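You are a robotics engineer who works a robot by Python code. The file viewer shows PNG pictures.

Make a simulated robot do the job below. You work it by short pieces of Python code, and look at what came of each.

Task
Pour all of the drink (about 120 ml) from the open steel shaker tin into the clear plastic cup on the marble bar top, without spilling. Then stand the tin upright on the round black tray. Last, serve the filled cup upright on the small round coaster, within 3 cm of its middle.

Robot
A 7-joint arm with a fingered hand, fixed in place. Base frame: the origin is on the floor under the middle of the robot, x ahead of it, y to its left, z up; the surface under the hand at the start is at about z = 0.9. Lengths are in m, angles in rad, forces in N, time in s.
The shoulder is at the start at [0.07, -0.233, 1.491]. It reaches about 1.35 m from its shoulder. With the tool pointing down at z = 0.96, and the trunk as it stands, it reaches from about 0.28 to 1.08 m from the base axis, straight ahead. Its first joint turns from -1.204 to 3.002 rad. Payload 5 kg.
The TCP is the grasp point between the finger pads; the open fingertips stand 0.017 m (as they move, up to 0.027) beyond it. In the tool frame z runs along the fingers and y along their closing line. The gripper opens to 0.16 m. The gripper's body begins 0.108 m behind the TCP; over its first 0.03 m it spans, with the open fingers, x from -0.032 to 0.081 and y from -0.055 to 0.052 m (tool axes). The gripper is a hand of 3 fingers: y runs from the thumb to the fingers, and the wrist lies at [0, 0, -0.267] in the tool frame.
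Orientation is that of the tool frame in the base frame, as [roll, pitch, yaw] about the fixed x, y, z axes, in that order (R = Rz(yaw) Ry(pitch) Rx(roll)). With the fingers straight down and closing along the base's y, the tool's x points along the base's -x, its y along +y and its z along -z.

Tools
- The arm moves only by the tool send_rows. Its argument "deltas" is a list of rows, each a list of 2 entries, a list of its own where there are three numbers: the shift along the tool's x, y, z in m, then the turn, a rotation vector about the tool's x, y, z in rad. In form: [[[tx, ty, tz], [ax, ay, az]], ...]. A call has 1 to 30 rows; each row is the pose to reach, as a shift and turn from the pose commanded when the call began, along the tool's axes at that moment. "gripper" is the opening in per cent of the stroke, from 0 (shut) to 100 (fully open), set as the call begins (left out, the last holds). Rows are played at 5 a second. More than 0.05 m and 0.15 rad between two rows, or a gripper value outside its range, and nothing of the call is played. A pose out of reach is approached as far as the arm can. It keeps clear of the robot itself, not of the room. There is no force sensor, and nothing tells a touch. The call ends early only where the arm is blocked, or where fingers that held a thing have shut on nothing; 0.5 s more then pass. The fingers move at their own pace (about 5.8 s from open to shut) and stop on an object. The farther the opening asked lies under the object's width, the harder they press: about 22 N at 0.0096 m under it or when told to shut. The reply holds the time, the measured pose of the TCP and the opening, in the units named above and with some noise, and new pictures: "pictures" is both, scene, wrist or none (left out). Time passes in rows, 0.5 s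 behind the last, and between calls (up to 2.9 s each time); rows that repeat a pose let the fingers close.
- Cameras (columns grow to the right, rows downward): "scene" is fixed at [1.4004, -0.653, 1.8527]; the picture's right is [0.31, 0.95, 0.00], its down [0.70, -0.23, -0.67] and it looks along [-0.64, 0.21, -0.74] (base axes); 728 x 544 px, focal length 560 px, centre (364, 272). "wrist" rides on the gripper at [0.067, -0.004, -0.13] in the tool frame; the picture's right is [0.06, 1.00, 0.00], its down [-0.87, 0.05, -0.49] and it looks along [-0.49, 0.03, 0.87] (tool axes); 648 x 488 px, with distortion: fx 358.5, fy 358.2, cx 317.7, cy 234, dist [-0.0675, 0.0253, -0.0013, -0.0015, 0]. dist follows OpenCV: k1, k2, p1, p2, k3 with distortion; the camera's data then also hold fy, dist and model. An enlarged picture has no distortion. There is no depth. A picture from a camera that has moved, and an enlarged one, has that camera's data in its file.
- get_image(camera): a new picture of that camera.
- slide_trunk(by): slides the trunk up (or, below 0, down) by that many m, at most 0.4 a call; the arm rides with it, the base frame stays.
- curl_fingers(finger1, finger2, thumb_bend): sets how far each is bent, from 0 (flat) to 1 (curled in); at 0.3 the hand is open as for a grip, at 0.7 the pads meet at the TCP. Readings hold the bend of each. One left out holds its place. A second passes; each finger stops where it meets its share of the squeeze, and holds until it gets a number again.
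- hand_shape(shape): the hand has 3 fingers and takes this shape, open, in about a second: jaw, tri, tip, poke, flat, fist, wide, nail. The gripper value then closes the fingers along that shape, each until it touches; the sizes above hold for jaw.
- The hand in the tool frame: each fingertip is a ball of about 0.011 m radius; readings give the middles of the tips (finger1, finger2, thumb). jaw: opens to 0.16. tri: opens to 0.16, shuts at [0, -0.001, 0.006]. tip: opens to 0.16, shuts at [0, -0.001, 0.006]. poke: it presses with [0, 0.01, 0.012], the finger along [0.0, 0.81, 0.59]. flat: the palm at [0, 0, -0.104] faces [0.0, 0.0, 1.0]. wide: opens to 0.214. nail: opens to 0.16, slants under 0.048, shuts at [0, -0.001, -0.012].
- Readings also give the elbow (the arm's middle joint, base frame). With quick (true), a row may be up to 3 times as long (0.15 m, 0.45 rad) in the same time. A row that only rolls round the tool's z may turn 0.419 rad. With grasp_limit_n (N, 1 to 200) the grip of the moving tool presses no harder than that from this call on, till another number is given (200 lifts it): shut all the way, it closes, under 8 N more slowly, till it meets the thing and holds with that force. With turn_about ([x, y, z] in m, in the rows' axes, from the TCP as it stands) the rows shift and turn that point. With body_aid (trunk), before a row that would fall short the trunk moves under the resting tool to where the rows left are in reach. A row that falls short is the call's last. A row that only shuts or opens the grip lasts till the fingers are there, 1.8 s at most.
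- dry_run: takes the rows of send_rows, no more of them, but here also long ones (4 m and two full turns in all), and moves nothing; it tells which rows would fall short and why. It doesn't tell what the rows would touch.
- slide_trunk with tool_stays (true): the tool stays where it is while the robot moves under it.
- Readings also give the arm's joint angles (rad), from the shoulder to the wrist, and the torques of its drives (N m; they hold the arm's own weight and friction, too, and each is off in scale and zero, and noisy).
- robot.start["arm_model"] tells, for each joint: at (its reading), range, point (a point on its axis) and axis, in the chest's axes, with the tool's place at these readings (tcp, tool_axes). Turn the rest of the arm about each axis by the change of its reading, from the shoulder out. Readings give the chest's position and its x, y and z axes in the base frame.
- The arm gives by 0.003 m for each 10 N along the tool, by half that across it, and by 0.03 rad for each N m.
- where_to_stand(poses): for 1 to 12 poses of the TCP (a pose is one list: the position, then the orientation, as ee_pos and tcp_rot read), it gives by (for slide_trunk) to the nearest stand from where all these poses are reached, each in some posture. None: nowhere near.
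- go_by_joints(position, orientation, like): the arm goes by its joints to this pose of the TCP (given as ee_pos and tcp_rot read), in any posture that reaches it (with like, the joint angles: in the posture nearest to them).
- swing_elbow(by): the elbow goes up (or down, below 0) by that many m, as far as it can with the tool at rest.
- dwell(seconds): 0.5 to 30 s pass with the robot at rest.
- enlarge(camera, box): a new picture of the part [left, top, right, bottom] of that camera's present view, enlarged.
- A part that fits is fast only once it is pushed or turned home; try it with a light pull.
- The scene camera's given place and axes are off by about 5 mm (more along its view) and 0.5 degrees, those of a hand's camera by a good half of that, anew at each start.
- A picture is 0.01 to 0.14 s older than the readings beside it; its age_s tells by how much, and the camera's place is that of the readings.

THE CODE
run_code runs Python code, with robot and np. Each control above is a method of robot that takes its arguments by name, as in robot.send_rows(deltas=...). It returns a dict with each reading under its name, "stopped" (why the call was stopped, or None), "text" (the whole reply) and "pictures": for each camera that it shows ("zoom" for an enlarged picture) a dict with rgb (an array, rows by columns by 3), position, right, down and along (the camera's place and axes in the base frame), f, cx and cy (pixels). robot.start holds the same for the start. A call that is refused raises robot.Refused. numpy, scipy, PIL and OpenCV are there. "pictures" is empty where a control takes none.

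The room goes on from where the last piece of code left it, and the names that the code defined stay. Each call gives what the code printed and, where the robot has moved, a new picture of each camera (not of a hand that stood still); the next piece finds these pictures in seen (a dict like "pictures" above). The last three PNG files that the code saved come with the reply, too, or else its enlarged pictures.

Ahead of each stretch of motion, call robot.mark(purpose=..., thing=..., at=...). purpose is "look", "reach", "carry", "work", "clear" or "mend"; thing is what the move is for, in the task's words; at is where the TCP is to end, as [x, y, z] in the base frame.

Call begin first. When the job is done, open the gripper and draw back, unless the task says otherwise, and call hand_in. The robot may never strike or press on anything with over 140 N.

Request:
begin()

```text
The code runs in /workdir/runs/start0.
t: 0.0
ee_pos: [0.5659, -0.4024, 1.2575]
tcp_rot: [3.139, -0.002, -3.141]
finger_gap: 0.1601
shape: jaw
bend: [0.3, 0.3, 0.3]
fingertips: [[0.0146, 0.0897, 0.0073], [-0.0156, 0.0905, 0.0064], [0.0, -0.0923, 0.0049]]
joint angles: [-0.49, 2.239, 0.447, 2.265, -1.079, 0.344, 1.093]
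joint torques: [24.3, 27.54, 12.51, -8.95, 0.04, -0.04, 0.09]
elbow: [0.272, -0.665, 1.7926]
trunk travel left (down, up): [-0.881, 0.059]
chest position: [0.0053, -0.0078, 1.4913]
chest axes: [[1.0, 0.0002, -0.003], [-0.0002, 1.0, 0.005], [0.003, -0.005, 1.0]]
at 0 s; pictures: scene, wrist
```

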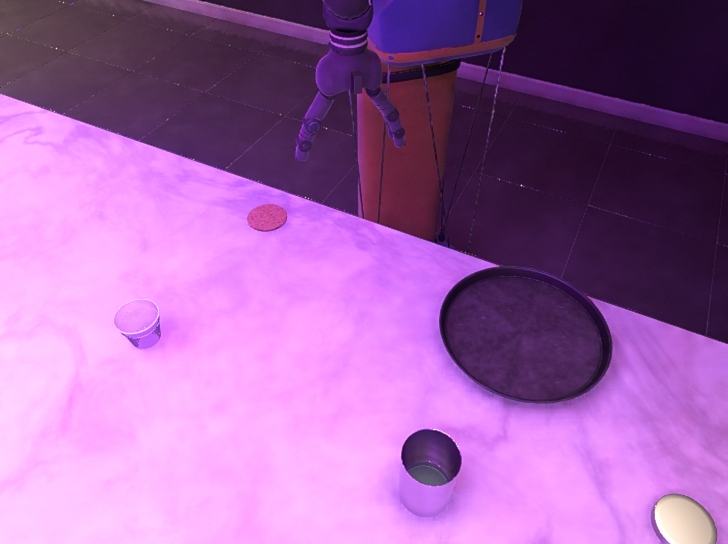

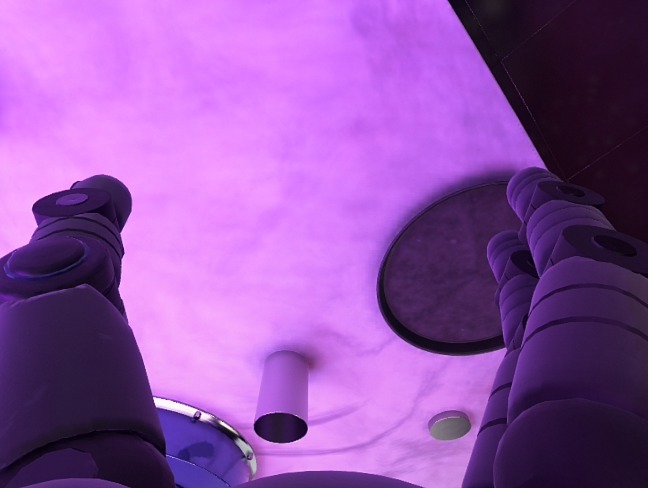

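```python
import json
s=robot.start
print({k:v for k,v in s.items() if k not in('pictures','text')})
for k,p in s['pictures'].items(): print(k,{a:b for a,b in p.items() if a!='rgb'})
from PIL import Image
Z={}
for n,b in dict(tin=[380,410,490,530],cup=[95,280,185,370],coaster=[230,185,310,250]).items():
    r=robot.enlarge(camera='scene',box=b); Z[n]=r['pictures']['zoom']
    print({a:b for a,b in Z[n].items() if a!='rgb'},Z[n]['rgb'].shape)
    Image.fromarray(Z[n]['rgb']).save(n+'.png')
```

```text
{'stopped': None, 't': 0.0, 'ee_pos': [0.5659, -0.4024, 1.2575], 'tcp_rot': [3.139, -0.002, -3.141], 'finger_gap': 0.1601, 'shape': 'jaw', 'bend': [0.3, 0.3, 0.3], 'fingertips': [[0.0146, 0.0897, 0.0073], [-0.0156, 0.0905, 0.0064], [0.0, -0.0923, 0.0049]], 'joint angles': [-0.49, 2.239, 0.447, 2.265, -1.079, 0.344, 1.093], 'joint torques': [24.3, 27.54, 12.51, -8.95, 0.04, -0.04, 0.09], 'elbow': [0.272, -0.665, 1.7926], 'trunk travel left (down, up)': [-0.881, 0.059], 'chest position': [0.0053, -0.0078, 1.4913], 'chest axes': [[1.0, 0.0002, -0.003], [-0.0002, 1.0, 0.005], [0.003, -0.005, 1.0]], 'arm_model': {'at': [-0.48974, 2.23891, 0.44628, 2.26474, -1.07931, 0.34313, 1.09205], 'range': [[-1.15192, 2.96706], [-0.40143, 2.56563], [-2.56563, 2.56563], [0.03491, 2.51327], [-1.46608, 1.46608], [-2.00713, 2.00713], [-3.00197, 3.00197]], 'point': [[0.0655, -0.1378, 0.0014], [0.0654, -0.2258, 0.0019], [0.1143, -0.3575, 0.0948], [0.2642, -0.655, 0.3069], [0.5287, -0.372, 0.1299], [0.5573, -0.3874, 0.0415], [0.5576, -0.3879, -0.0135]], 'axis': [[0.0, -1.0, 0.005], [-0.8839, 0.0024, 0.4678], [0.2898, -0.7822, 0.5515], [-0.0502, 0.563, 0.8249], [0.834, -0.4307, 0.3447], [0.4607, 0.8876, -0.0056], [0.0052, -0.009, -0.9999]], 'slides': [False, False, False, False, False, False, False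], 'tcp': [0.5587, -0.3898, -0.2252], 'tool_axes': [[-1.0, -0.0001, -0.0052], [0.0, 1.0, -0.009], [0.0052, -0.009, -0.9999]]}}
scene {'position': array([ 1.4004, -0.653 ,  1.8527]), 'right': array([0.3057, 0.9521, 0.    ]), 'down': array([ 0.7026, -0.2256, -0.6748]), 'along': array([-0.6425,  0.2063, -0.738 ]), 'f': 560.4, 'cx': 364.0, 'cy': 272.0, 'age_s': 0.052}
wrist {'position': array([ 0.4994, -0.4061,  1.387 ]), 'right': array([-6.350e-02,  9.979e-01,  7.000e-04]), 'down': array([0.8699, 0.0551, 0.4903]), 'along': array([ 0.4892,  0.0318, -0.8716]), 'f': 358.5, 'cx': 317.7, 'cy': 234.0, 'fy': 358.2, 'dist': array([-0.0675,  0.0253, -0.0013, -0.0015,  0.    ]), 'model': 'radial', 'age_s': 0.037}
{'position': array([ 1.4004, -0.653 ,  1.8527]), 'right': array([0.3057, 0.9521, 0.    ]), 'down': array([ 0.7026, -0.2256, -0.6748]), 'along': array([-0.6425,  0.2063, -0.738 ]), 'f': 2540.5, 'cx': 42.1, 'cy': -625.6, 'age_s': 0.052} (544, 728, 3)
{'position': array([ 1.4004, -0.653 ,  1.8527]), 'right': array([0.3057, 0.9521, 0.    ]), 'down': array([ 0.7026, -0.2256, -0.6748]), 'along': array([-0.6425,  0.2063, -0.738 ]), 'f': 3387.3, 'cx': 1718.0, 'cy': -48.4, 'age_s': 0.052} (544, 728, 3)
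{'position': array([ 1.4004, -0.653 ,  1.8527]), 'right': array([0.3057, 0.9521, 0.    ]), 'down': array([ 0.7026, -0.2256, -0.6748]), 'along': array([-0.6425,  0.2063, -0.738 ]), 'f': 4690.1, 'cx': 1150.7, 'cy': 728.1, 'age_s': 0.052} (544, 728, 3)
at 0 s; pictures: tin.png, cup.png, coaster.png
```

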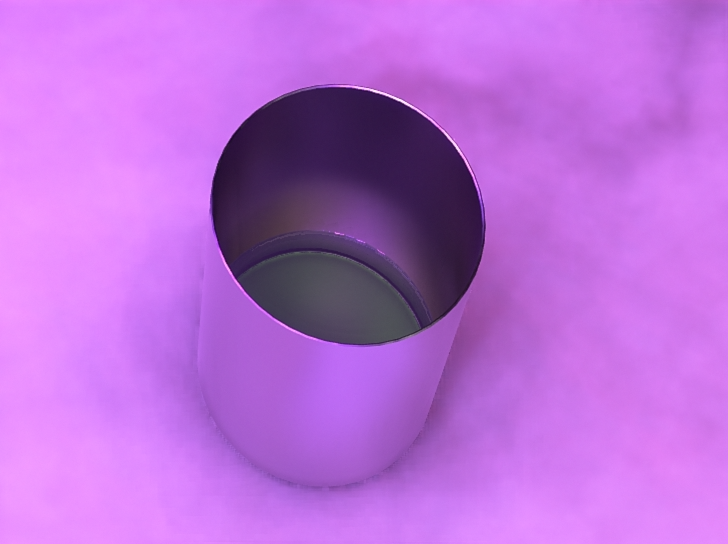

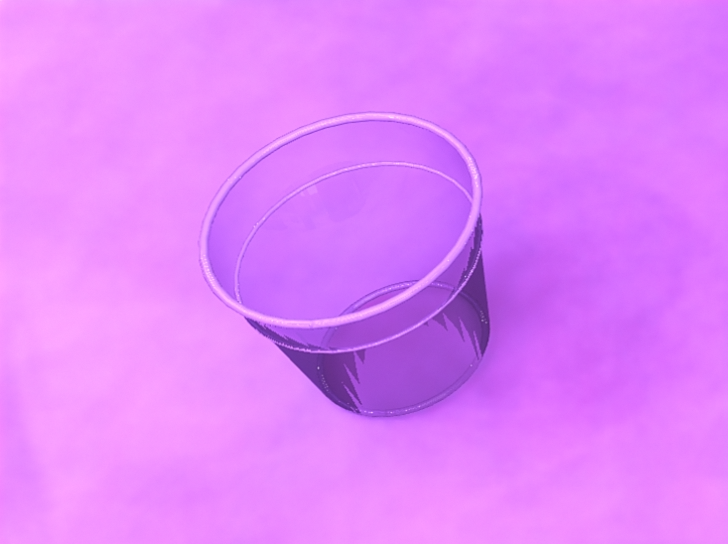

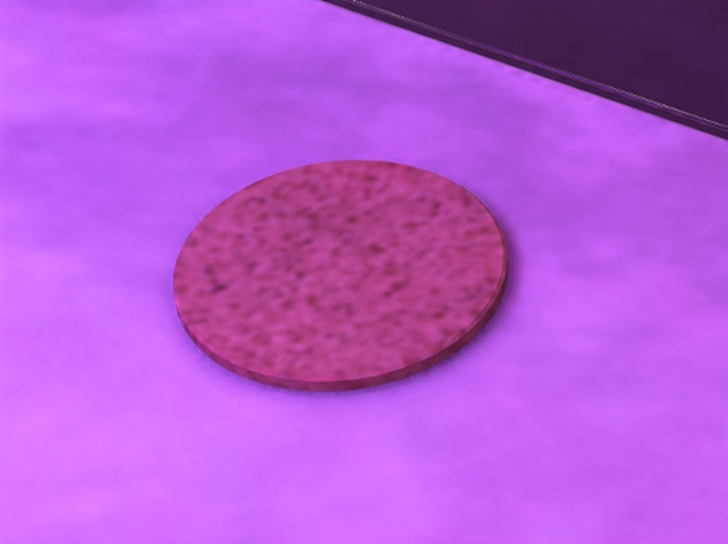

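```python
for n,c,b in [('wtin','wrist',[230,335,335,455]),('wtray','wrist',[360,160,560,370]),('wbucket','wrist',[130,350,330,488])]:
    r=robot.enlarge(camera=c,box=b); Z[n]=r['pictures']['zoom']
    print({a:b for a,b in Z[n].items() if a!='rgb'},Z[n]['rgb'].shape)
    Image.fromarray(Z[n]['rgb']).save(n+'.png')
```

```text
{'position': array([ 0.4994, -0.4061,  1.387 ]), 'right': array([-6.350e-02,  9.979e-01,  7.000e-04]), 'down': array([0.8699, 0.0551, 0.4903]), 'along': array([ 0.4892,  0.0318, -0.8716]), 'f': 1390.5, 'cx': 463.4, 'cy': -394.8, 'age_s': 0.037} (488, 648, 3)
{'position': array([ 0.4994, -0.4061,  1.387 ]), 'right': array([-6.350e-02,  9.979e-01,  7.000e-04]), 'down': array([0.8699, 0.0551, 0.4903]), 'along': array([ 0.4892,  0.0318, -0.8716]), 'f': 802.9, 'cx': -5.6, 'cy': 170.4, 'age_s': 0.037} (488, 648, 3)
{'position': array([ 0.4994, -0.4061,  1.387 ]), 'right': array([-6.350e-02,  9.979e-01,  7.000e-04]), 'down': array([0.8699, 0.0551, 0.4903]), 'along': array([ 0.4892,  0.0318, -0.8716]), 'f': 1117.6, 'cx': 607.6, 'cy': -351.8, 'age_s': 0.037} (488, 648, 3)
at 0 s; pictures: wtin.png, wtray.png, wbucket.png
```

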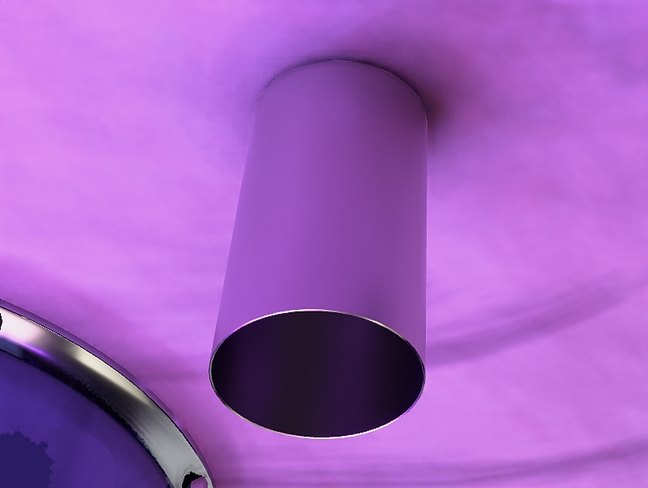

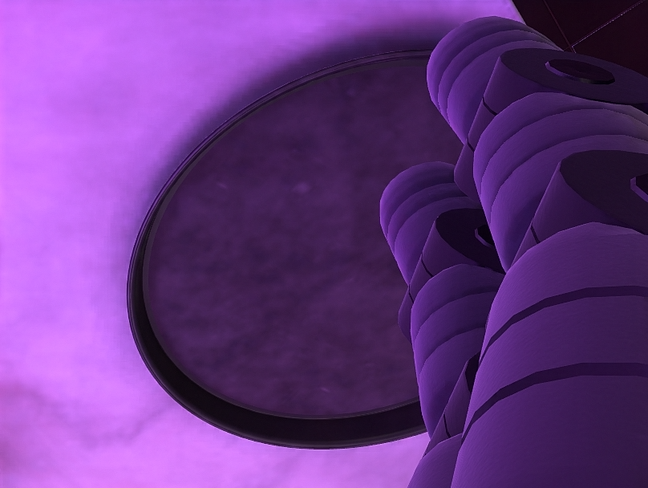

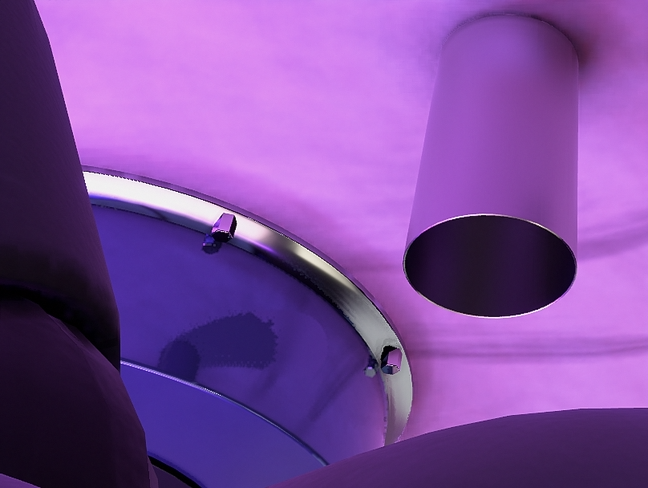

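```python
for n,c,b in [('tray','scene',[425,250,625,420]),('lid','scene',[630,474,728,544]),('wlid','wrist',[410,395,490,455])]:
    r=robot.enlarge(camera=c,box=b); Z[n]=r['pictures']['zoom']
    print({a:b for a,b in Z[n].items() if a!='rgb'},Z[n]['rgb'].shape)
    Image.fromarray(Z[n]['rgb']).save(n+'.png')
```

```text
{'position': array([ 1.4004, -0.653 ,  1.8527]), 'right': array([0.3057, 0.9521, 0.    ]), 'down': array([ 0.7026, -0.2256, -0.6748]), 'along': array([-0.6425,  0.2063, -0.738 ]), 'f': 1793.3, 'cx': -151.2, 'cy': 70.4, 'age_s': 0.052} (544, 728, 3)
{'position': array([ 1.4004, -0.653 ,  1.8527]), 'right': array([0.3057, 0.9521, 0.    ]), 'down': array([ 0.7026, -0.2256, -0.6748]), 'along': array([-0.6425,  0.2063, -0.738 ]), 'f': 4163.0, 'cx': -1976.0, 'cy': -1476.6, 'age_s': 0.052} (544, 728, 3)
{'position': array([ 0.4994, -0.4061,  1.387 ]), 'right': array([-6.350e-02,  9.979e-01,  7.000e-04]), 'down': array([0.8699, 0.0551, 0.4903]), 'along': array([ 0.4892,  0.0318, -0.8716]), 'f': 2666.1, 'cx': -692.8, 'cy': -1222.7, 'age_s': 0.037} (488, 648, 3)
at 0 s; pictures: tray.png, lid.png, wlid.png
```

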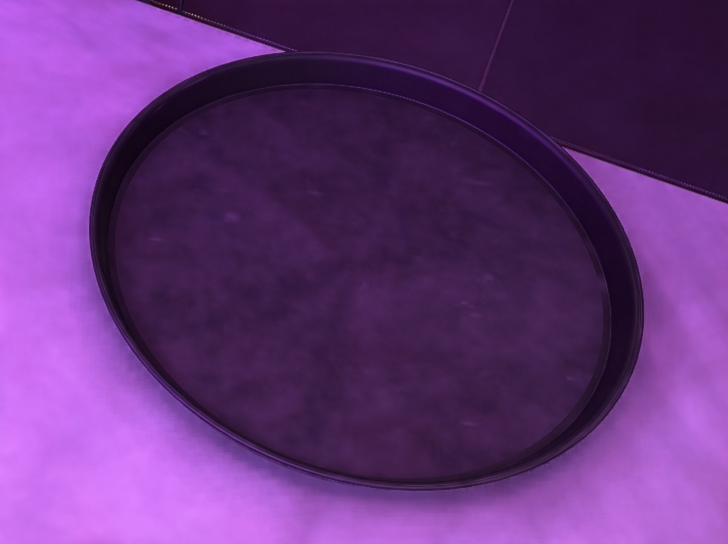

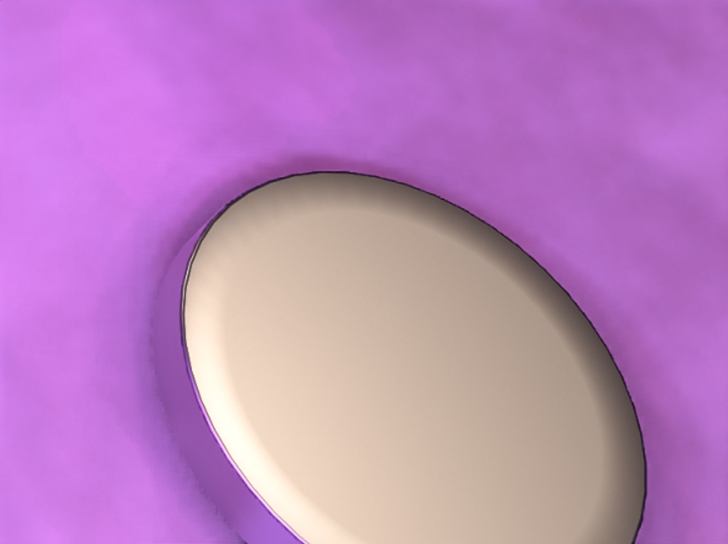

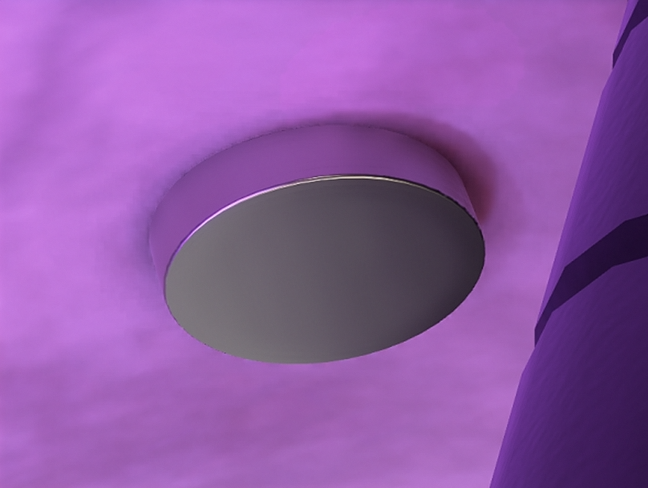

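```python
from scipy.optimize import least_squares
from scipy.spatial.transform import Rotation as Rot
import cv2
def ray(c,uv):
    uv=np.atleast_2d(np.array(uv,float))
    if 'dist' in c and c.get('dist') is not None:
        K=np.array([[c['f'],0,c['cx']],[0,c.get('fy',c['f']),c['cy']],[0,0,1]])
        n=cv2.undistortPoints(uv.reshape(-1,1,2),K,np.array(c['dist'])).reshape(-1,2)
    else:
        n=(uv-[c['cx'],c['cy']])/c['f']
    d=n[:,:1]*c['right']+n[:,1:]*c['down']+c['along']
    return d/np.linalg.norm(d,axis=1,keepdims=True)
def onz(c,uv,z):
    d=ray(c,uv); t=(z-c['position'][2])/d[:,2]
    return c['position']+d*t[:,None]
def proj(c,P):
    P=np.atleast_2d(P)-c['position']
    q=np.stack([P@c['right'],P@c['down'],P@c['along']],1)
    if 'dist' in c and c.get('dist') is not None:
        K=np.array([[c['f'],0,c['cx']],[0,c.get('fy',c['f']),c['cy']],[0,0,1]])
        return cv2.projectPoints(q,np.zeros(3),np.zeros(3),K,np.array(c['dist']))[0].reshape(-1,2)
    return q[:,:2]/q[:,2:]*c['f']+[c['cx'],c['cy']]
def circ_res(p,obs):
    out=[]
    for c,uv in obs:
        P=onz(c,uv,p[2]); out+=list(np.hypot(P[:,0]-p[0],P[:,1]-p[1])-p[3])
    return np.array(out)
def fit(obs,p0,z=None):
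    if z is None:
        r=least_squares(circ_res,p0,args=(obs,)); return r.x.round(4),np.abs(r.fun).max().round(4)
    r=least_squares(lambda q:circ_res([q[0],q[1],z,q[2]],obs),[p0[0],p0[1],p0[3]]); return np.array([r.x[0],r.x[1],z,r.x[2]]).round(4),np.abs(r.fun).max().round(4)
tinS=[(211,200),(335,84),(485,228),(365,346),(237,279),(431,324),(250,117),(440,127),(290,329)]
tinW=[(209,371),(317,309),(425,375),(320,438),(250,323),(390,328),(250,421),(390,423)]
print('tin rim',fit([(Z['tin'],tinS),(Z['wtin'],tinW)],[1,-.4,1.05,.045]))
trS=[(89,228),(330,52),(644,315),(420,490),(150,103),(560,143),(200,416),(570,448)]
trW=[(127,298),(320,448),(250,100),(410,50),(165,185),(190,412),(420,435)]
print('tray rim',fit([(Z['tray'],trS),(Z['wtray'],trW)],[.7,-.1,.92,.17]))
lS=[(183,310),(330,171),(647,470),(230,205),(520,245),(300,540),(600,335)]
lW=[(164,287),(350,175),(485,250),(300,364),(230,207),(430,326)]
print('lid',fit([(Z['lid'],lS),(Z['wlid'],lW)],[1.1,-.1,.92,.04]))
for z in (.89,.9,.91):
    print(z,'tinbase',fit([(Z['tin'],[(330,487),(215,420),(270,473),(390,466),(420,432)]),(Z['wtin'],[(340,59),(280,77),(410,86),(427,115),(262,95)])],[1,-.4,z,.04],z))
print('tinbase',fit([(Z['tin'],[(330,487),(215,420),(270,473),(390,466),(420,432)]),(Z['wtin'],[(340,59),(280,77),(410,86),(427,115),(262,95)])],[1,-.4,.9,.04]))
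print('drum',fit([(Z['wbucket'],[(85,167),(200,193),(300,243),(370,300),(412,380),(405,430)])],[1.2,-.7,.9,.2],.92))
```

```text
tin rim (array([ 1.0805, -0.4368,  1.0301,  0.0462]), np.float64(0.0055))
tray rim (array([ 0.8366, -0.1189,  0.9182,  0.1744]), np.float64(0.0063))
lid (array([-270.0695,  131.0949,    0.9168,  301.3562]), np.float64(0.051))
0.89 tinbase (array([ 1.0827, -0.435 ,  0.89  ,  0.0419]), np.float64(0.0072))
0.9 tinbase (array([ 1.0798, -0.4353,  0.9   ,  0.0463]), np.float64(0.0054))
0.91 tinbase (array([ 1.0767, -0.4356,  0.91  ,  0.0512]), np.float64(0.007))
tinbase (array([-99.0961,  20.445 ,   0.8563, 102.3494]), np.float64(0.0203))
drum (array([ 1.4187, -0.7533,  0.92  ,  0.2566]), np.float64(0.0021))
at 0 s; pictures: none, as the robot has not moved
```

```python
for z in (1.02,1.03,1.04,1.05): print(z,fit([(Z['tin'],tinS)],[1.08,-.43,z,.045],z),fit([(Z['wtin'],tinW)],[1.08,-.43,z,.045],z))
for z in (.91,.92,.93): print(z,fit([(Z['tray'],trS)],[.83,-.12,z,.17],z),fit([(Z['wtray'],trW)],[.83,-.12,z,.17],z))
for z in (.91,.92,.93): print(z,fit([(Z['lid'],lS)],[1.2,-.04,z,.045],z),fit([(Z['wlid'],lW)],[1.2,-.04,z,.045],z))
tbS=[(330,487),(215,420),(270,473),(390,466),(420,432)];tbW=[(340,59),(280,77),(410,86),(427,115),(262,95)]
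for z in (.89,.9,.91): print(z,fit([(Z['tin'],tbS)],[1.08,-.43,z,.045],z),fit([(Z['wtin'],tbW)],[1.08,-.43,z,.045],z))
cupR=[(198,255),(375,111),(483,195),(300,329),(245,162),(450,131),(430,286),(230,308),(300,128)]
cupB=[(385,417),(330,398),(450,395),(488,340),(420,410)]
for z in (.96,.97,.98,.99,1.0): print('cuprim',z,fit([(Z['cup'],cupR)],[.7,-.9,z,.045],z))
cupB2=[(385,416),(330,395),(450,395),(490,330),(420,281),(340,313),(316,365)]
for z in (.9,): print('cupbase',z,fit([(Z['cup'],cupB)],[.7,-.9,z,.03],z),fit([(Z['cup'],cupB2)],[.7,-.9,z,.03],z+.002))
co=[(173,280),(360,159),(505,255),(320,381),(230,195),(460,187),(450,343),(215,350)]
print('coaster',fit([(Z['coaster'],co)],[.4,-.6,z,.05],.905))
S0=s['pictures']['scene'];W0=s['pictures']['wrist']
print('edge',onz(S0,[(0,94),(364,219),(727,344)],.9), onz(W0,[(447,0),(545,165)],.9))
print('corners',onz(S0,[(0,543),(364,543),(727,543)],.9))
```

```text
1.02 (array([ 1.0755, -0.4391,  1.02  ,  0.0464]), np.float64(0.0006)) (array([ 1.0978, -0.4318,  1.02  ,  0.0471]), np.float64(0.0007))
1.03 (array([ 1.0794, -0.4417,  1.03  ,  0.0458]), np.float64(0.0006)) (array([ 1.0815, -0.4311,  1.03  ,  0.0458]), np.float64(0.0007))
1.04 (array([ 1.0833, -0.4442,  1.04  ,  0.0453]), np.float64(0.0005)) (array([ 1.0652, -0.4304,  1.04  ,  0.0446]), np.float64(0.0007))
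1.05 (array([ 1.0872, -0.4468,  1.05  ,  0.0447]), np.float64(0.0005)) (array([ 1.0489, -0.4297,  1.05  ,  0.0433]), np.float64(0.0006))
0.91 (array([ 0.8317, -0.1184,  0.91  ,  0.1766]), np.float64(0.0013)) (array([ 0.8403, -0.1054,  0.91  ,  0.1799]), np.float64(0.0021))
0.92 (array([ 0.8377, -0.1241,  0.92  ,  0.1748]), np.float64(0.0013)) (array([ 0.8332, -0.1117,  0.92  ,  0.1762]), np.float64(0.002))
0.93 (array([ 0.8438, -0.1298,  0.93  ,  0.1729]), np.float64(0.0013)) (array([ 0.826 , -0.118 ,  0.93  ,  0.1724]), np.float64(0.002))
0.91 (array([ 1.2624, -0.0628,  0.91  ,  0.0472]), np.float64(0.0002)) (array([ 1.2614, -0.0517,  0.91  ,  0.0471]), np.float64(0.0006))
0.92 (array([ 1.2639, -0.0691,  0.92  ,  0.0467]), np.float64(0.0002)) (array([ 1.2455, -0.0591,  0.92  ,  0.0461]), np.float64(0.0006))
0.93 (array([ 1.2653, -0.0753,  0.93  ,  0.0462]), np.float64(0.0002)) (array([ 1.2295, -0.0665,  0.93  ,  0.0451]), np.float64(0.0006))
0.89 (array([ 1.0783, -0.4405,  0.89  ,  0.0441]), np.float64(0.0001)) (array([ 1.0877, -0.4313,  0.89  ,  0.044 ]), np.float64(0.0004))
0.9 (array([ 1.0816, -0.4427,  0.9   ,  0.0436]), np.float64(0.0001)) (array([ 1.0758, -0.4308,  0.9   ,  0.0432]), np.float64(0.0004))
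0.91 (array([ 1.085 , -0.4449,  0.91  ,  0.0431]), np.float64(0.0001)) (array([ 1.064 , -0.4302,  0.91  ,  0.0423]), np.float64(0.0004))
cuprim 0.96 (array([ 0.5973, -0.8766,  0.96  ,  0.0459]), np.float64(0.0004))
cuprim 0.97 (array([ 0.6063, -0.8741,  0.97  ,  0.0454]), np.float64(0.0004))
cuprim 0.98 (array([ 0.6153, -0.8716,  0.98  ,  0.0448]), np.float64(0.0004))
cuprim 0.99 (array([ 0.6243, -0.8691,  0.99  ,  0.0443]), np.float64(0.0004))
cuprim 1.0 (array([ 0.6333, -0.8666,  1.    ,  0.0438]), np.float64(0.0004))
cupbase 0.9 (array([459.2781,  74.6737,   0.9   , 464.8293]), np.float64(0.0106)) (array([ 0.6098, -0.8736,  0.902 ,  0.0288]), np.float64(0.0007))
coaster (array([ 0.3218, -0.563 ,  0.905 ,  0.0495]), np.float64(0.0006))
edge [[-0.53575343 -1.2724094   0.9       ]
 [ 0.39856851 -0.3313221   0.9       ]
 [ 0.99120992  0.26428265  0.9       ]] [[ 0.45078519 -0.25738156  0.9       ]
 [ 0.63827408 -0.06793132  0.9       ]]
corners [[ 0.95167649 -1.11955616  0.9       ]
 [ 1.12941513 -0.5659907   0.9       ]
 [ 1.30666548 -0.01394602  0.9       ]]
at 0 s; pictures: none, as the robot has not moved
```

```python
am=s['arm_model']; q0=np.array(am['at']); PT=np.array(am['point']); AX=np.array(am['axis']); AX/=np.linalg.norm(AX,axis=1,keepdims=True)
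RNG=np.array(am['range'])
CH=np.array(s['chest position']); CA=np.array(s['chest axes']).T
def fk(q,ch=None,full=False):
    ch=CH if ch is None else ch
    R=np.eye(3);t=np.zeros(3);pts=[]
    for i in range(7):
        pts.append(R@PT[i]+t)
        Ri=Rot.from_rotvec(AX[i]*(q[i]-q0[i])).as_matrix()
        t=t+R@(PT[i]-Ri@PT[i]);R=R@Ri
    p=CA@(R@np.array(am['tcp'])+t)+ch; RR=CA@R@np.array(am['tool_axes']).T
    if full: return p,RR,np.array(pts)@CA.T+ch
    return p,RR
np.set_printoptions(precision=4,suppress=True,linewidth=160)
print(fk(q0,full=True))
def Rside(yaw,pitch,up=1):
    y,p=np.radians([yaw,pitch])
    z=np.array([np.cos(y)*np.cos(p),np.sin(y)*np.cos(p),-np.sin(p)])
    x=up*np.array([np.cos(y)*np.sin(p),np.sin(y)*np.sin(p),np.cos(p)])
    return np.stack([x,np.cross(z,x),z],1)
def ik(p,R,qi,w=.02,ch=None):
    def f(q):
        a,b=fk(q,ch); return np.r_[(a-p)*5,Rot.from_matrix(b@R.T).as_rotvec(),w*(q-qi)]
    r=least_squares(f,np.clip(qi,RNG[:,0]+.011,RNG[:,1]-.011),bounds=(RNG[:,0]+.01,RNG[:,1]-.01)); return r.x,np.linalg.norm(r.fun[:6])
Pc=np.array(s['ee_pos']); Rc=Rot.from_euler('xyz',s['tcp_rot']).as_matrix()
def rows_from(poses,P=None,R=None):
    P=Pc if P is None else P; R=Rc if R is None else R
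    return [[list(map(float,R.T@(p-P))),list(map(float,Rot.from_matrix(R.T@r).as_rotvec()))] for p,r in poses]
for up,pitch in((1,10),(-1,30)):
    Rg=Rside(-15,pitch,up)
    for j7 in (-2,0,2):
        qi=q0.copy();qi[6]=j7
        q,e=ik(np.array([1.08,-.436,.975]),Rg,qi);print(up,pitch,q,e,fk(q,full=True)[2][3])
    r=robot.dry_run(deltas=rows_from([(np.array([.93,-.40,1.0]),Rg),(np.array([1.08,-.436,.975]),Rg)]))
    print({k:v for k,v in r.items() if k!='pictures'})
```

```text
(array([ 0.5634, -0.3964,  1.2625]), array([[-1.    , -0.0002,  0.0022],
       [-0.0003,  1.    , -0.004 ],
       [-0.0022, -0.004 , -1.    ]]), array([[ 0.0708, -0.1456,  1.4918],
       [ 0.0708, -0.2336,  1.4919],
       [ 0.12  , -0.3658,  1.584 ],
       [ 0.2706, -0.6643,  1.7941],
       [ 0.5345, -0.3803,  1.6178],
       [ 0.5628, -0.3953,  1.5292],
       [ 0.5629, -0.3955,  1.4742]]))
1 10 [-1.1419  2.5556  0.2229  1.6368  0.0564 -0.5829 -2.1008] 0.7638274246545995 [ 0.5159 -0.5371  1.6549]
1 10 [-1.1419  2.5556  0.223   1.6368  0.0559 -0.5829 -2.0997] 0.7638283487331556 [ 0.5159 -0.5371  1.6549]
1 10 [ 0.3835  0.2564 -0.1422  1.3128  0.2463 -0.3506  1.8316] 0.0014327251627314788 [ 0.3091 -0.3709  1.0007]
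{'stopped': None, 'text': 'would fall short: row 1, 2 (row 1: joint 2, 5 at its end (1 is at the shoulder); short by 0.297 m and 1.972 rad; another posture of the arm reaches the last pose; with body_aid the robot looks for a place from which the rows are in reach)\nfingertips at the last pose, as now bent (base frame): [[1.065, -0.525, 0.991], [1.06, -0.524, 0.962], [1.108, -0.348, 0.977]]', 'would fall short': 'row 1, 2 (row 1: joint 2, 5 at its end (1 is at the shoulder); short by 0.297 m and 1.972 rad; another posture of the arm reaches the last pose; with body_aid the robot looks for a place from which the rows are in reach)', 'fingertips at the last pose, as now bent (base frame)': [[1.065, -0.525, 0.991], [1.06, -0.524, 0.962], [1.108, -0.348, 0.977]]}
-1 30 [-1.1419  2.5556  0.4979  1.9882 -1.2288 -1.1503 -2.992 ] 1.9914123668736647 [ 0.5192 -0.529   1.6605]
-1 30 [-1.1419  2.5556  0.2612  1.5861 -0.0509 -0.3989  1.1108] 0.6165963432300908 [ 0.5164 -0.5359  1.6556]
-1 30 [-1.1419  2.5556  0.2612  1.5861 -0.0512 -0.3989  1.1117] 0.6165964501281453 [ 0.5164 -0.5359  1.6556]
{'stopped': None, 'text': 'would fall short: row 1, 2 (row 1: joint 1, 2 at its end (1 is at the shoulder); short by 0.051 m and 0.122 rad; another posture of the arm reaches the last pose; with body_aid the robot looks for a place from which the rows are in reach)\nfingertips at the last pose, as now bent (base frame): [[1.102, -0.349, 0.961], [1.116, -0.352, 0.987], [1.06, -0.526, 0.975]]', 'would fall short': 'row 1, 2 (row 1: joint 1, 2 at its end (1 is at the shoulder); short by 0.051 m and 0.122 rad; another posture of the arm reaches the last pose; with body_aid the robot looks for a place from which the rows are in reach)', 'fingertips at the last pose, as now bent (base frame)': [[1.102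, -0.349, 0.961], [1.116, -0.352, 0.987], [1.06, -0.526, 0.975]]}
at 0 s; pictures: scene, wrist
```

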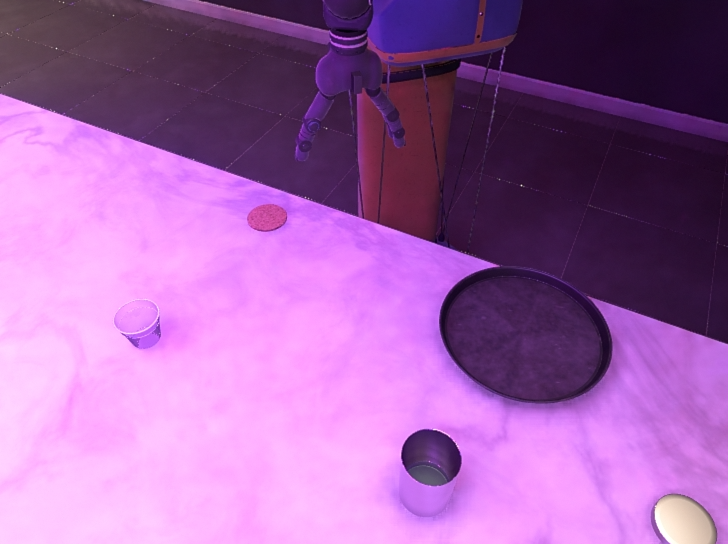

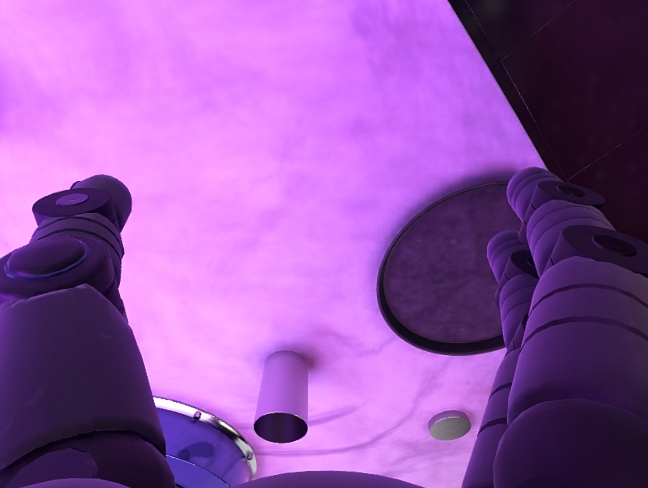

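```python
rng=np.random.default_rng(0)
def sols(p,R,n=40,ch=None):
    out=[]
    for k in range(n):
        qi=rng.uniform(RNG[:,0],RNG[:,1])
        q,e=ik(p,R,qi,w=.003,ch=ch)
        if e<.003: out.append(np.r_[q,fk(q,ch,True)[2][3],np.min(np.minimum(q-RNG[:,0],RNG[:,1]-q))])
    out=np.array(out)
    return out[np.argsort(out[:,9])] if len(out) else out
np.set_printoptions(precision=2)
print('tin');print(sols(np.array([1.08,-.436,.975]),Rside(-15,10),60))
print('cup');print(sols(np.array([.61,-.87,1.04]),Rside(-50,10),60))
```

```text
tin
[[ 0.4  -0.    0.25  1.32  0.05 -0.31  1.46  0.32 -0.24  0.99  0.4 ]
 [ 0.38  0.15  0.02  1.32  0.17 -0.33  1.68  0.31 -0.32  0.99  0.55]
 [ 0.41 -0.04  0.31  1.32  0.02 -0.31  1.41  0.33 -0.22  0.99  0.36]
 [ 0.43 -0.09  0.39  1.32 -0.02 -0.31  1.33  0.34 -0.2   1.    0.31]
 [ 0.47 -0.17  0.54  1.32 -0.1  -0.31  1.2   0.35 -0.16  1.01  0.23]
 [ 0.47 -0.18  0.54  1.32 -0.1  -0.31  1.2   0.35 -0.15  1.01  0.23]
 [ 0.5  -0.22  0.62  1.32 -0.14 -0.32  1.13  0.36 -0.13  1.02  0.19]
 [ 0.62 -0.34  0.92  1.31 -0.27 -0.36  0.88  0.4  -0.07  1.07  0.06]
 [ 0.51  0.55 -0.67  1.3   0.45 -0.48  2.28  0.34 -0.51  1.08  0.72]
 [ 0.7  -0.39  1.08  1.31 -0.33 -0.39  0.76  0.43 -0.05  1.1   0.01]
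 [ 0.7  -0.39  1.08  1.31 -0.33 -0.39  0.76  0.43 -0.05  1.1   0.01]
 [ 0.7  -0.39  1.08  1.31 -0.33 -0.39  0.76  0.43 -0.05  1.1   0.01]
 [ 0.7  -0.39  1.08  1.31 -0.33 -0.39  0.76  0.43 -0.05  1.1   0.01]
 [ 0.64  0.66 -0.97  1.29  0.52 -0.56  2.5   0.36 -0.55  1.13  0.5 ]
 [ 0.71  0.7  -1.13  1.29  0.54 -0.6   2.61  0.38 -0.57  1.16  0.4 ]
 [ 0.76  0.71 -1.22  1.29  0.55 -0.63  2.67  0.39 -0.57  1.18  0.34]
 [ 0.78  0.72 -1.25  1.29  0.56 -0.64  2.69  0.39 -0.58  1.18  0.32]
 [ 0.79  0.72 -1.27  1.29  0.56 -0.64  2.7   0.39 -0.58  1.19  0.3 ]
 [ 0.8   0.73 -1.3   1.29  0.56 -0.65  2.72  0.4  -0.58  1.19  0.28]
 [ 0.89  0.75 -1.46  1.28  0.57 -0.7   2.83  0.41 -0.59  1.22  0.18]
 [ 1.03  0.76 -1.71  1.28  0.57 -0.76  2.99  0.44 -0.59  1.27  0.01]
 [ 1.03  0.76 -1.71  1.28  0.57 -0.76  2.99  0.44 -0.59  1.27  0.01]
 [ 1.03  0.76 -1.71  1.28  0.57 -0.76  2.99  0.44 -0.59  1.27  0.01]
 [ 1.29 -0.39  2.17  1.28 -0.57 -0.69 -0.06  0.58 -0.05  1.33  0.01]
 [ 1.29 -0.39  2.17  1.28 -0.57 -0.69 -0.06  0.58 -0.05  1.33  0.01]
 [ 1.29 -0.39  2.17  1.28 -0.57 -0.69 -0.06  0.58 -0.05  1.33  0.01]
 [ 1.26  0.72 -2.1   1.29  0.54 -0.87 -2.99  0.49 -0.58  1.34  0.01]
 [ 1.26  0.72 -2.1   1.29  0.54 -0.87 -2.99  0.49 -0.58  1.34  0.01]
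 [ 1.26  0.72 -2.1   1.29  0.54 -0.87 -2.99  0.49 -0.58  1.34  0.01]
 [ 1.26  0.72 -2.1   1.29  0.54 -0.87 -2.99  0.49 -0.58  1.34  0.01]
 [ 1.26  0.72 -2.1   1.29  0.54 -0.87 -2.99  0.49 -0.58  1.34  0.01]
 [ 1.26  0.72 -2.1   1.29  0.54 -0.87 -2.99  0.49 -0.58  1.34  0.01]
 [ 1.48 -0.25  2.56  1.29 -0.56 -0.84 -0.44  0.62 -0.12  1.41  0.01]
 [ 1.48 -0.25  2.56  1.29 -0.56 -0.84 -0.44  0.62 -0.12  1.41  0.01]
 [ 1.48 -0.25  2.56  1.29 -0.56 -0.84 -0.44  0.62 -0.12  1.41  0.01]
 [ 1.48 -0.25  2.56  1.29 -0.56 -0.84 -0.44  0.62 -0.12  1.41  0.01]
 [ 1.48 -0.25  2.56  1.29 -0.56 -0.84 -0.44  0.62 -0.12  1.41  0.01]
 [ 1.48 -0.25  2.56  1.29 -0.56 -0.84 -0.44  0.62 -0.12  1.41  0.01]
 [ 1.48 -0.25  2.56  1.29 -0.56 -0.84 -0.44  0.62 -0.12  1.41  0.01]
 [ 1.5   0.58 -2.55  1.3   0.38 -1.   -2.51  0.55 -0.52  1.43  0.01]
 [ 1.5   0.58 -2.56  1.3   0.38 -1.   -2.51  0.55 -0.52  1.43  0.01]
 [ 1.5   0.58 -2.56  1.3   0.38 -1.   -2.51  0.55 -0.52  1.43  0.01]
 [ 1.5   0.58 -2.56  1.3   0.38 -1.   -2.51  0.55 -0.52  1.43  0.01]
 [ 1.5   0.58 -2.56  1.3   0.38 -1.   -2.51  0.55 -0.52  1.43  0.01]]
cup
[[ 0.03  0.06  0.85  1.88  0.02 -0.54  1.58  0.11 -0.3   0.93  0.46]
 [ 0.03  0.06  0.85  1.88  0.02 -0.54  1.58  0.11 -0.3   0.93  0.46]
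 [ 0.02  0.07  0.84  1.88  0.03 -0.55  1.59  0.11 -0.3   0.93  0.47]
 [ 0.    0.09  0.81  1.88  0.06 -0.55  1.61  0.1  -0.31  0.93  0.49]
 [-0.01  0.09  0.8   1.87  0.06 -0.55  1.62  0.09 -0.31  0.94  0.5 ]
 [ 0.1   0.    0.93  1.88 -0.05 -0.55  1.51  0.15 -0.27  0.94  0.4 ]
 [-0.05  0.14  0.75  1.87  0.11 -0.55  1.67  0.07 -0.34  0.94  0.54]
 [ 0.17 -0.04  1.01  1.87 -0.12 -0.55  1.44  0.18 -0.24  0.94  0.36]
 [ 0.18 -0.05  1.03  1.87 -0.13 -0.55  1.43  0.19 -0.24  0.94  0.35]
 [-0.12  0.22  0.66  1.87  0.2  -0.56  1.75  0.03 -0.38  0.95  0.62]
 [-0.12  0.22  0.66  1.87  0.2  -0.56  1.75  0.03 -0.38  0.95  0.62]
 [-0.19  0.31  0.57  1.87  0.28 -0.57  1.83  0.   -0.42  0.97  0.64]
 [ 0.48 -0.17  1.37  1.87 -0.38 -0.59  1.18  0.34 -0.17  1.    0.23]
 [ 0.49 -0.18  1.38  1.87 -0.39 -0.6   1.17  0.34 -0.17  1.    0.23]
 [ 0.57 -0.19  1.48  1.87 -0.45 -0.61  1.11  0.38 -0.16  1.02  0.21]
 [ 0.58 -0.19  1.49  1.87 -0.46 -0.62  1.1   0.38 -0.16  1.03  0.21]
 [-0.32  0.53  0.38  1.86  0.48 -0.62  2.04 -0.05 -0.53  1.03  0.65]
 [ 0.68 -0.2   1.6   1.86 -0.53 -0.64  1.03  0.42 -0.16  1.06  0.21]
 [-0.38  0.66  0.28  1.86  0.58 -0.66  2.14 -0.06 -0.59  1.07  0.65]
 [ 0.77 -0.19  1.71  1.86 -0.6  -0.67  0.96  0.46 -0.16  1.09  0.21]
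 [ 0.8  -0.19  1.74  1.86 -0.62 -0.68  0.93  0.47 -0.16  1.1   0.21]
 [ 0.81 -0.19  1.75  1.86 -0.63 -0.68  0.93  0.47 -0.16  1.1   0.21]
 [-0.42  0.77  0.2   1.85  0.66 -0.7   2.23 -0.06 -0.63  1.11  0.66]
 [ 0.89 -0.17  1.84  1.85 -0.68 -0.71  0.86  0.5  -0.17  1.13  0.23]
 [-0.46  0.86  0.13  1.85  0.73 -0.74  2.31 -0.05 -0.66  1.15  0.66]
 [-0.14  1.42 -0.75  1.82  1.07 -1.01  2.78  0.08 -0.79  1.38  0.22]
 [ 0.31  1.47 -1.27  1.82  1.1  -1.05  2.85  0.11 -0.79  1.41  0.16]
 [ 1.48  0.19  2.55  1.82 -1.09 -1.04  0.29  0.61 -0.36  1.41  0.02]
 [ 0.95  1.47 -1.97  1.82  1.12 -1.09  2.91  0.14 -0.79  1.43  0.1 ]
 [ 0.98  1.47 -2.    1.82  1.12 -1.09  2.91  0.14 -0.79  1.43  0.09]
 [ 1.41  1.44 -2.49  1.81  1.14 -1.12  2.97  0.16 -0.79  1.45  0.04]
 [ 1.47  1.43 -2.56  1.81  1.14 -1.13  2.98  0.16 -0.79  1.45  0.01]]
at 0 s; pictures: none, as the robot has not moved
```

```python
np.set_printoptions(precision=3)
TIN=np.array([1.080,-.435]); ZT=.897
Rg=Rside(-8,12)
Pg=np.r_[TIN,ZT+.068]
Ppre=Pg-Rg[:,2]*.20+[0,0,.04]
print(Ppre)
ss=sols(Ppre,Rg,60);print(ss[(ss[:,1]>.2)&(ss[:,6]>0)])
qpre,e=ik(Ppre,Rg,np.array([.15,.65,-.5,1.8,.5,-.5,2.25]),w=.003);print(qpre,e)
for t in np.linspace(0,1,11):
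    p,R,pts=fk(q0+(qpre-q0)*t,full=True);print(round(t,1),p,R[:,2],pts[3],pts[5])
print('wall',onz(S0,[(330,40),(500,88),(727,135)],0))
for yaw in (-20,0,15):
    ss=sols(np.array([.322,-.56,.95]),Rside(yaw,22),30);print(yaw);print(ss[(ss[:,1]>.2)&(ss[:,6]>0)][::3])
```

```text
[ 0.886 -0.408  1.047]
[[ 0.04   0.323 -0.013  1.892  0.077 -0.6    1.873  0.129 -0.411  0.961  0.622]
 [ 0.086  0.606 -0.303  1.888  0.291 -0.628  2.1    0.147 -0.544  1.029  0.625]
 [ 0.109  0.662 -0.372  1.887  0.334 -0.637  2.147  0.155 -0.568  1.047  0.627]
 [ 0.2    0.804 -0.582  1.883  0.447 -0.669  2.272  0.182 -0.624  1.102  0.631]
 [ 0.208  0.813 -0.597  1.882  0.454 -0.671  2.28   0.184 -0.627  1.105  0.631]
 [ 0.335  0.917 -0.818  1.878  0.546 -0.706  2.386  0.215 -0.662  1.157  0.616]
 [ 0.347  0.924 -0.838  1.878  0.553 -0.709  2.395  0.217 -0.665  1.161  0.607]
 [ 0.454  0.976 -1.001  1.875  0.608 -0.733  2.46   0.239 -0.681  1.194  0.542]
 [ 0.539  1.005 -1.124  1.873  0.643 -0.75   2.504  0.254 -0.689  1.217  0.498]
 [ 0.846  1.053 -1.545  1.866  0.747 -0.81   2.639  0.304 -0.703  1.287  0.363]
 [ 0.925  1.055 -1.65   1.864  0.77  -0.825  2.671  0.316 -0.703  1.303  0.331]
 [ 1.261  1.013 -2.108  1.857  0.868 -0.899  2.82   0.374 -0.693  1.374  0.182]
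 [ 1.303  1.001 -2.168  1.856  0.882 -0.911  2.842  0.383 -0.69   1.384  0.16 ]
 [ 1.45   0.941 -2.388  1.852  0.932 -0.958  2.932  0.416 -0.672  1.422  0.07 ]]
[ 0.155  0.744 -0.486  1.884  0.399 -0.654  2.218] 3.1813559600890385e-06
0.0 [ 0.563 -0.396  1.262] [ 0.002 -0.004 -1.   ] [ 0.271 -0.664  1.794] [ 0.563 -0.395  1.529]
0.1 [ 0.61  -0.408  1.251] [ 0.177  0.164 -0.97 ] [ 0.223 -0.715  1.741] [ 0.562 -0.452  1.51 ]
0.2 [ 0.656 -0.424  1.244] [ 0.362  0.289 -0.886] [ 0.18  -0.754  1.677] [ 0.559 -0.501  1.48 ]
0.3 [ 0.7   -0.443  1.238] [ 0.539  0.362 -0.761] [ 0.144 -0.78   1.604] [ 0.556 -0.54   1.441]
0.4 [ 0.74  -0.465  1.23 ] [ 0.694  0.377 -0.613] [ 0.117 -0.794  1.524] [ 0.555 -0.565  1.393]
0.5 [ 0.775 -0.485  1.216] [ 0.818  0.341 -0.464] [ 0.1   -0.793  1.441] [ 0.557 -0.576  1.34 ]
0.6 [ 0.804 -0.5    1.195] [ 0.905  0.262 -0.334] [ 0.095 -0.78   1.357] [ 0.563 -0.57   1.284]
0.7 [ 0.83  -0.504  1.164] [ 0.958  0.158 -0.238] [ 0.099 -0.753  1.276] [ 0.574 -0.546  1.228]
0.8 [ 0.851 -0.493  1.127] [ 0.982  0.046 -0.185] [ 0.114 -0.713  1.201] [ 0.589 -0.505  1.177]
0.9 [ 0.87  -0.461  1.086] [ 0.983 -0.057 -0.177] [ 0.138 -0.662  1.133] [ 0.608 -0.446  1.133]
1.0 [ 0.886 -0.408  1.047] [ 0.969 -0.136 -0.208] [ 0.169 -0.601  1.077] [ 0.628 -0.371  1.102]
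wall [[-2.445  0.324  0.   ]
 [-1.466  1.182  0.   ]
 [-0.592  2.186  0.   ]]
-20
[[-1.142  0.357  0.333  2.314  0.271 -0.209  2.151 -0.389 -0.441  1.242  0.01 ]
 [-0.902  1.287 -0.703  2.286  1.456 -0.337  2.301 -0.053 -0.766  1.358  0.01 ]
 [ 2.219  1.861  2.465  2.287  1.445 -0.335  2.3   -0.057 -0.765  1.358  0.021]]
0
[[-1.142  0.345  0.589  2.218 -0.212  0.074  2.199 -0.39  -0.444  1.247  0.01 ]
 [-0.11   1.531 -1.667  2.177  1.431 -0.109  2.504  0.061 -0.793  1.433  0.035]]
15
[[ 0.016  1.616 -1.756  2.088  1.256  0.121  2.576  0.064 -0.796  1.48   0.21 ]
 [ 0.442  1.625 -2.16   2.09   1.226  0.129  2.571  0.052 -0.796  1.482  0.24 ]]
at 0 s; pictures: none, as the robot has not moved
```

```python
def upd(r,show=True):
    global last,Pm,Rm,qm
    last=r;Pm=np.array(r['ee_pos']);Rm=Rot.from_euler('xyz',r['tcp_rot']).as_matrix();qm=np.array(r['joint angles'])
    if show: print(r['text'])
    return r
robot.mark(purpose='reach',thing='steel shaker tin',at=[1.085,-.436,.96])
r=upd(robot.go_by_joints(position=list(map(float,Ppre)),orientation=list(map(float,Rot.from_matrix(Rg).as_euler('xyz'))),like=list(map(float,qpre))))
Pc,Rc=Ppre.copy(),Rg.copy()
```

```text
t: 8.0
ee_pos: [0.8851, -0.4097, 1.0465]
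tcp_rot: [3.132, -1.362, -0.125]
finger_gap: 0.1602
shape: jaw
bend: [0.3, 0.3, 0.3]
fingertips: [[0.0155, 0.0894, 0.0061], [-0.0152, 0.0897, 0.0058], [0.0, -0.0923, 0.0049]]
joint angles: [0.175, 0.773, -0.531, 1.897, 0.428, -0.668, 2.229]
joint torques: [22.36, 27.27, 14.19, 13.02, 2.1, 1.07, 0.04]
elbow: [0.1777, -0.6113, 1.0898]
trunk travel left (down, up): [-0.881, 0.059]
chest position: [0.005, -0.0074, 1.4916]
chest axes: [[1.0, 0.0, -0.0028], [0.0, 1.0, 0.0047], [0.0028, -0.0047, 1.0]]
at 8 s; pictures: scene, wrist
```

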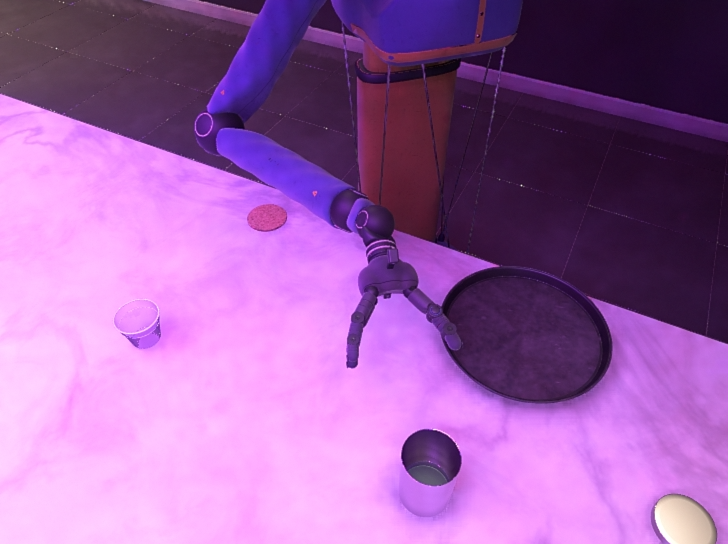

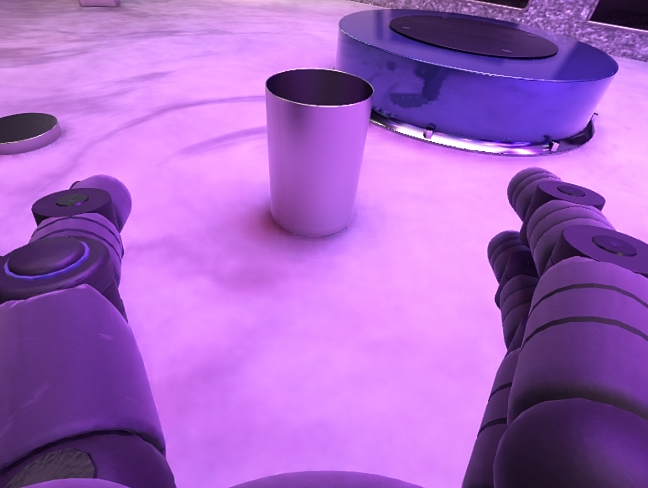

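```python
from PIL import ImageDraw
def zoom(n,c,b,marks=None,curves=None):
    r=robot.enlarge(camera=c,box=b); Z[n]=r['pictures']['zoom']
    draw(n,marks,curves); return Z[n]
def draw(n,marks=None,curves=None):
    im=Image.fromarray(Z[n]['rgb']);d=ImageDraw.Draw(im)
    if marks is not None:
        for u,v in proj(Z[n],marks): d.ellipse([u-2,v-2,u+2,v+2],fill=(0,255,0))
    for cv in (curves or []):
        for u,v in proj(Z[n],cv): d.ellipse([u-1,v-1,u+1,v+1],fill=(0,255,0))
    im.save(n+'.png')
def circle(c,r,R=np.eye(3),n=40):
    a=np.linspace(0,2*np.pi,n,endpoint=False); return np.array(c)+r*(np.outer(np.cos(a),R[:,0])+np.outer(np.sin(a),R[:,1]))
zoom('wtin2','wrist',[240,55,400,250],curves=[circle([1.0815,-.431,1.03],.0458),circle([1.0815,-.431,.895],.0437)])
tips=Pm+np.array(last['fingertips'])@Rm.T
zoom('hand','scene',[330,290,480,380],marks=tips)
print(Z['wtin2']['position'])
```

```text
[ 0.775 -0.388  1.139]
at 8 s; pictures: wtin2.png, hand.png
```

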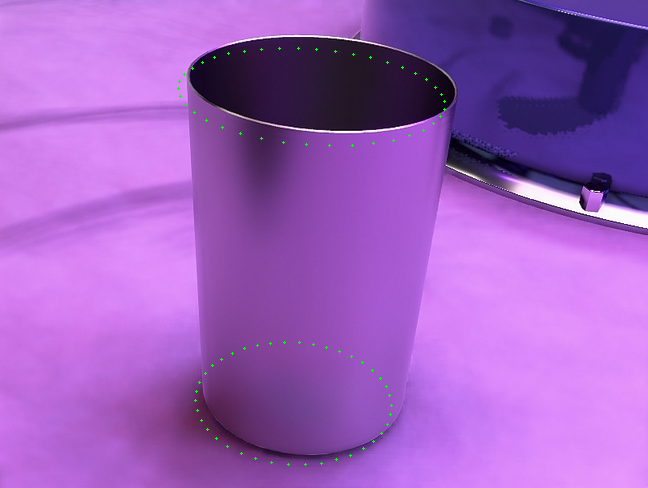

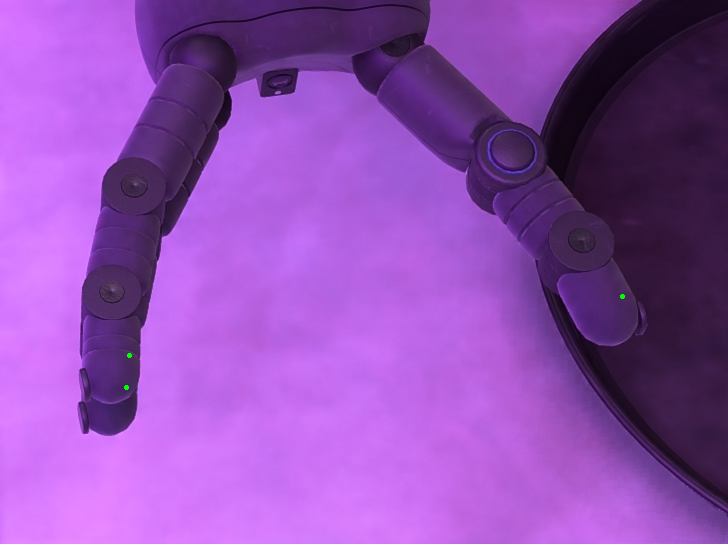

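```python
tinW2=[(187,76),(300,35),(457,93),(345,132),(230,43),(400,50),(230,115),(420,121),(280,127)]
tbW2=[(312,455),(215,423),(250,445),(370,445),(397,421)]
OBS={'tinrim':[('tin',tinS),('wtin',tinW),('wtin2',tinW2)],'tinbase':[('tin',tbS),('wtin',tbW),('wtin2',tbW2)],
     'tray':[('tray',trS),('wtray',trW)],'lid':[('lid',lS),('wlid',lW)],'cuprim':[('cup',cupR)],'cupbase':[('cup',cupB2)],'coaster':[('coaster',co)]}
PTS=[('hand',tips.copy(),[(111,376),(109,408),(606,316)])]
def corr(c,x):
    isS=np.linalg.norm(c['position']-S0['position'])<1e-3
    v=x[:6] if isS else x[6:12]
    A=np.stack([c['right'],c['down'],c['along']],1)
    B=A@Rot.from_rotvec(v[3:]).as_matrix()
    d=dict(c);d.update(position=c['position']+A@v[:3],right=B[:,0],down=B[:,1],along=B[:,2]);return d
def unpack(x):
    zt=x[12]
    return {'tinrim':x[13:17],'tinbase':[x[13],x[14],zt,x[17]],'tray':x[18:22],'lid':x[22:26],'cuprim':x[26:30],'cupbase':[x[26],x[27],zt+.002,x[30]],'coaster':[x[31],x[32],zt+.005,x[33]]}
def res(x):
    C=unpack(x);o=[]
    for k,l in OBS.items():
        o+=list(circ_res(C[k],[(corr(Z[n],x),uv) for n,uv in l])/(.002 if k=='tray' else .0012))
    for n,P,uv in PTS:
        c=corr(Z[n],x);dist=np.linalg.norm(P-c['position'],axis=1)[:,None]
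        o+=list(((proj(c,P)-uv)/c['f']*dist/.0015).ravel())
    o+=list(x[:12]/np.array([.004,.004,.008,.008,.008,.008,.0025,.0025,.004,.005,.005,.005]))
    return np.array(o)
X=np.r_[np.zeros(12),.897,1.08,-.435,1.03,.046,.043,.835,-.118,.92,.175,1.26,-.06,.91,.047,.61,-.874,.975,.045,.029,.32,-.56,.05]
def ba():
    global X,C
    r=least_squares(res,X,x_scale=.01);X=r.x;C=unpack(X)
    np.set_printoptions(precision=4)
    print(X[:12],np.abs(r.fun).max())
    for k,v in C.items():print(k,np.array(v))
ba()
```

```text
[ 0.0037 -0.0008  0.0046  0.006   0.0037  0.0001  0.0002  0.0001 -0.0005 -0.0026 -0.002   0.0056] 1.171912501168673
tinrim [ 1.0761 -0.4337  1.0356  0.0455]
tinbase [ 1.0761 -0.4337  0.903   0.0437]
tray [ 0.8338 -0.1153  0.9251  0.1748]
lid [ 1.258  -0.058   0.9168  0.0469]
cuprim [ 0.6047 -0.8621  0.9763  0.0451]
cupbase [ 0.6047 -0.8621  0.905   0.0287]
coaster [ 0.3154 -0.5515  0.908   0.0496]
at 8 s; pictures: none, as the robot has not moved
```

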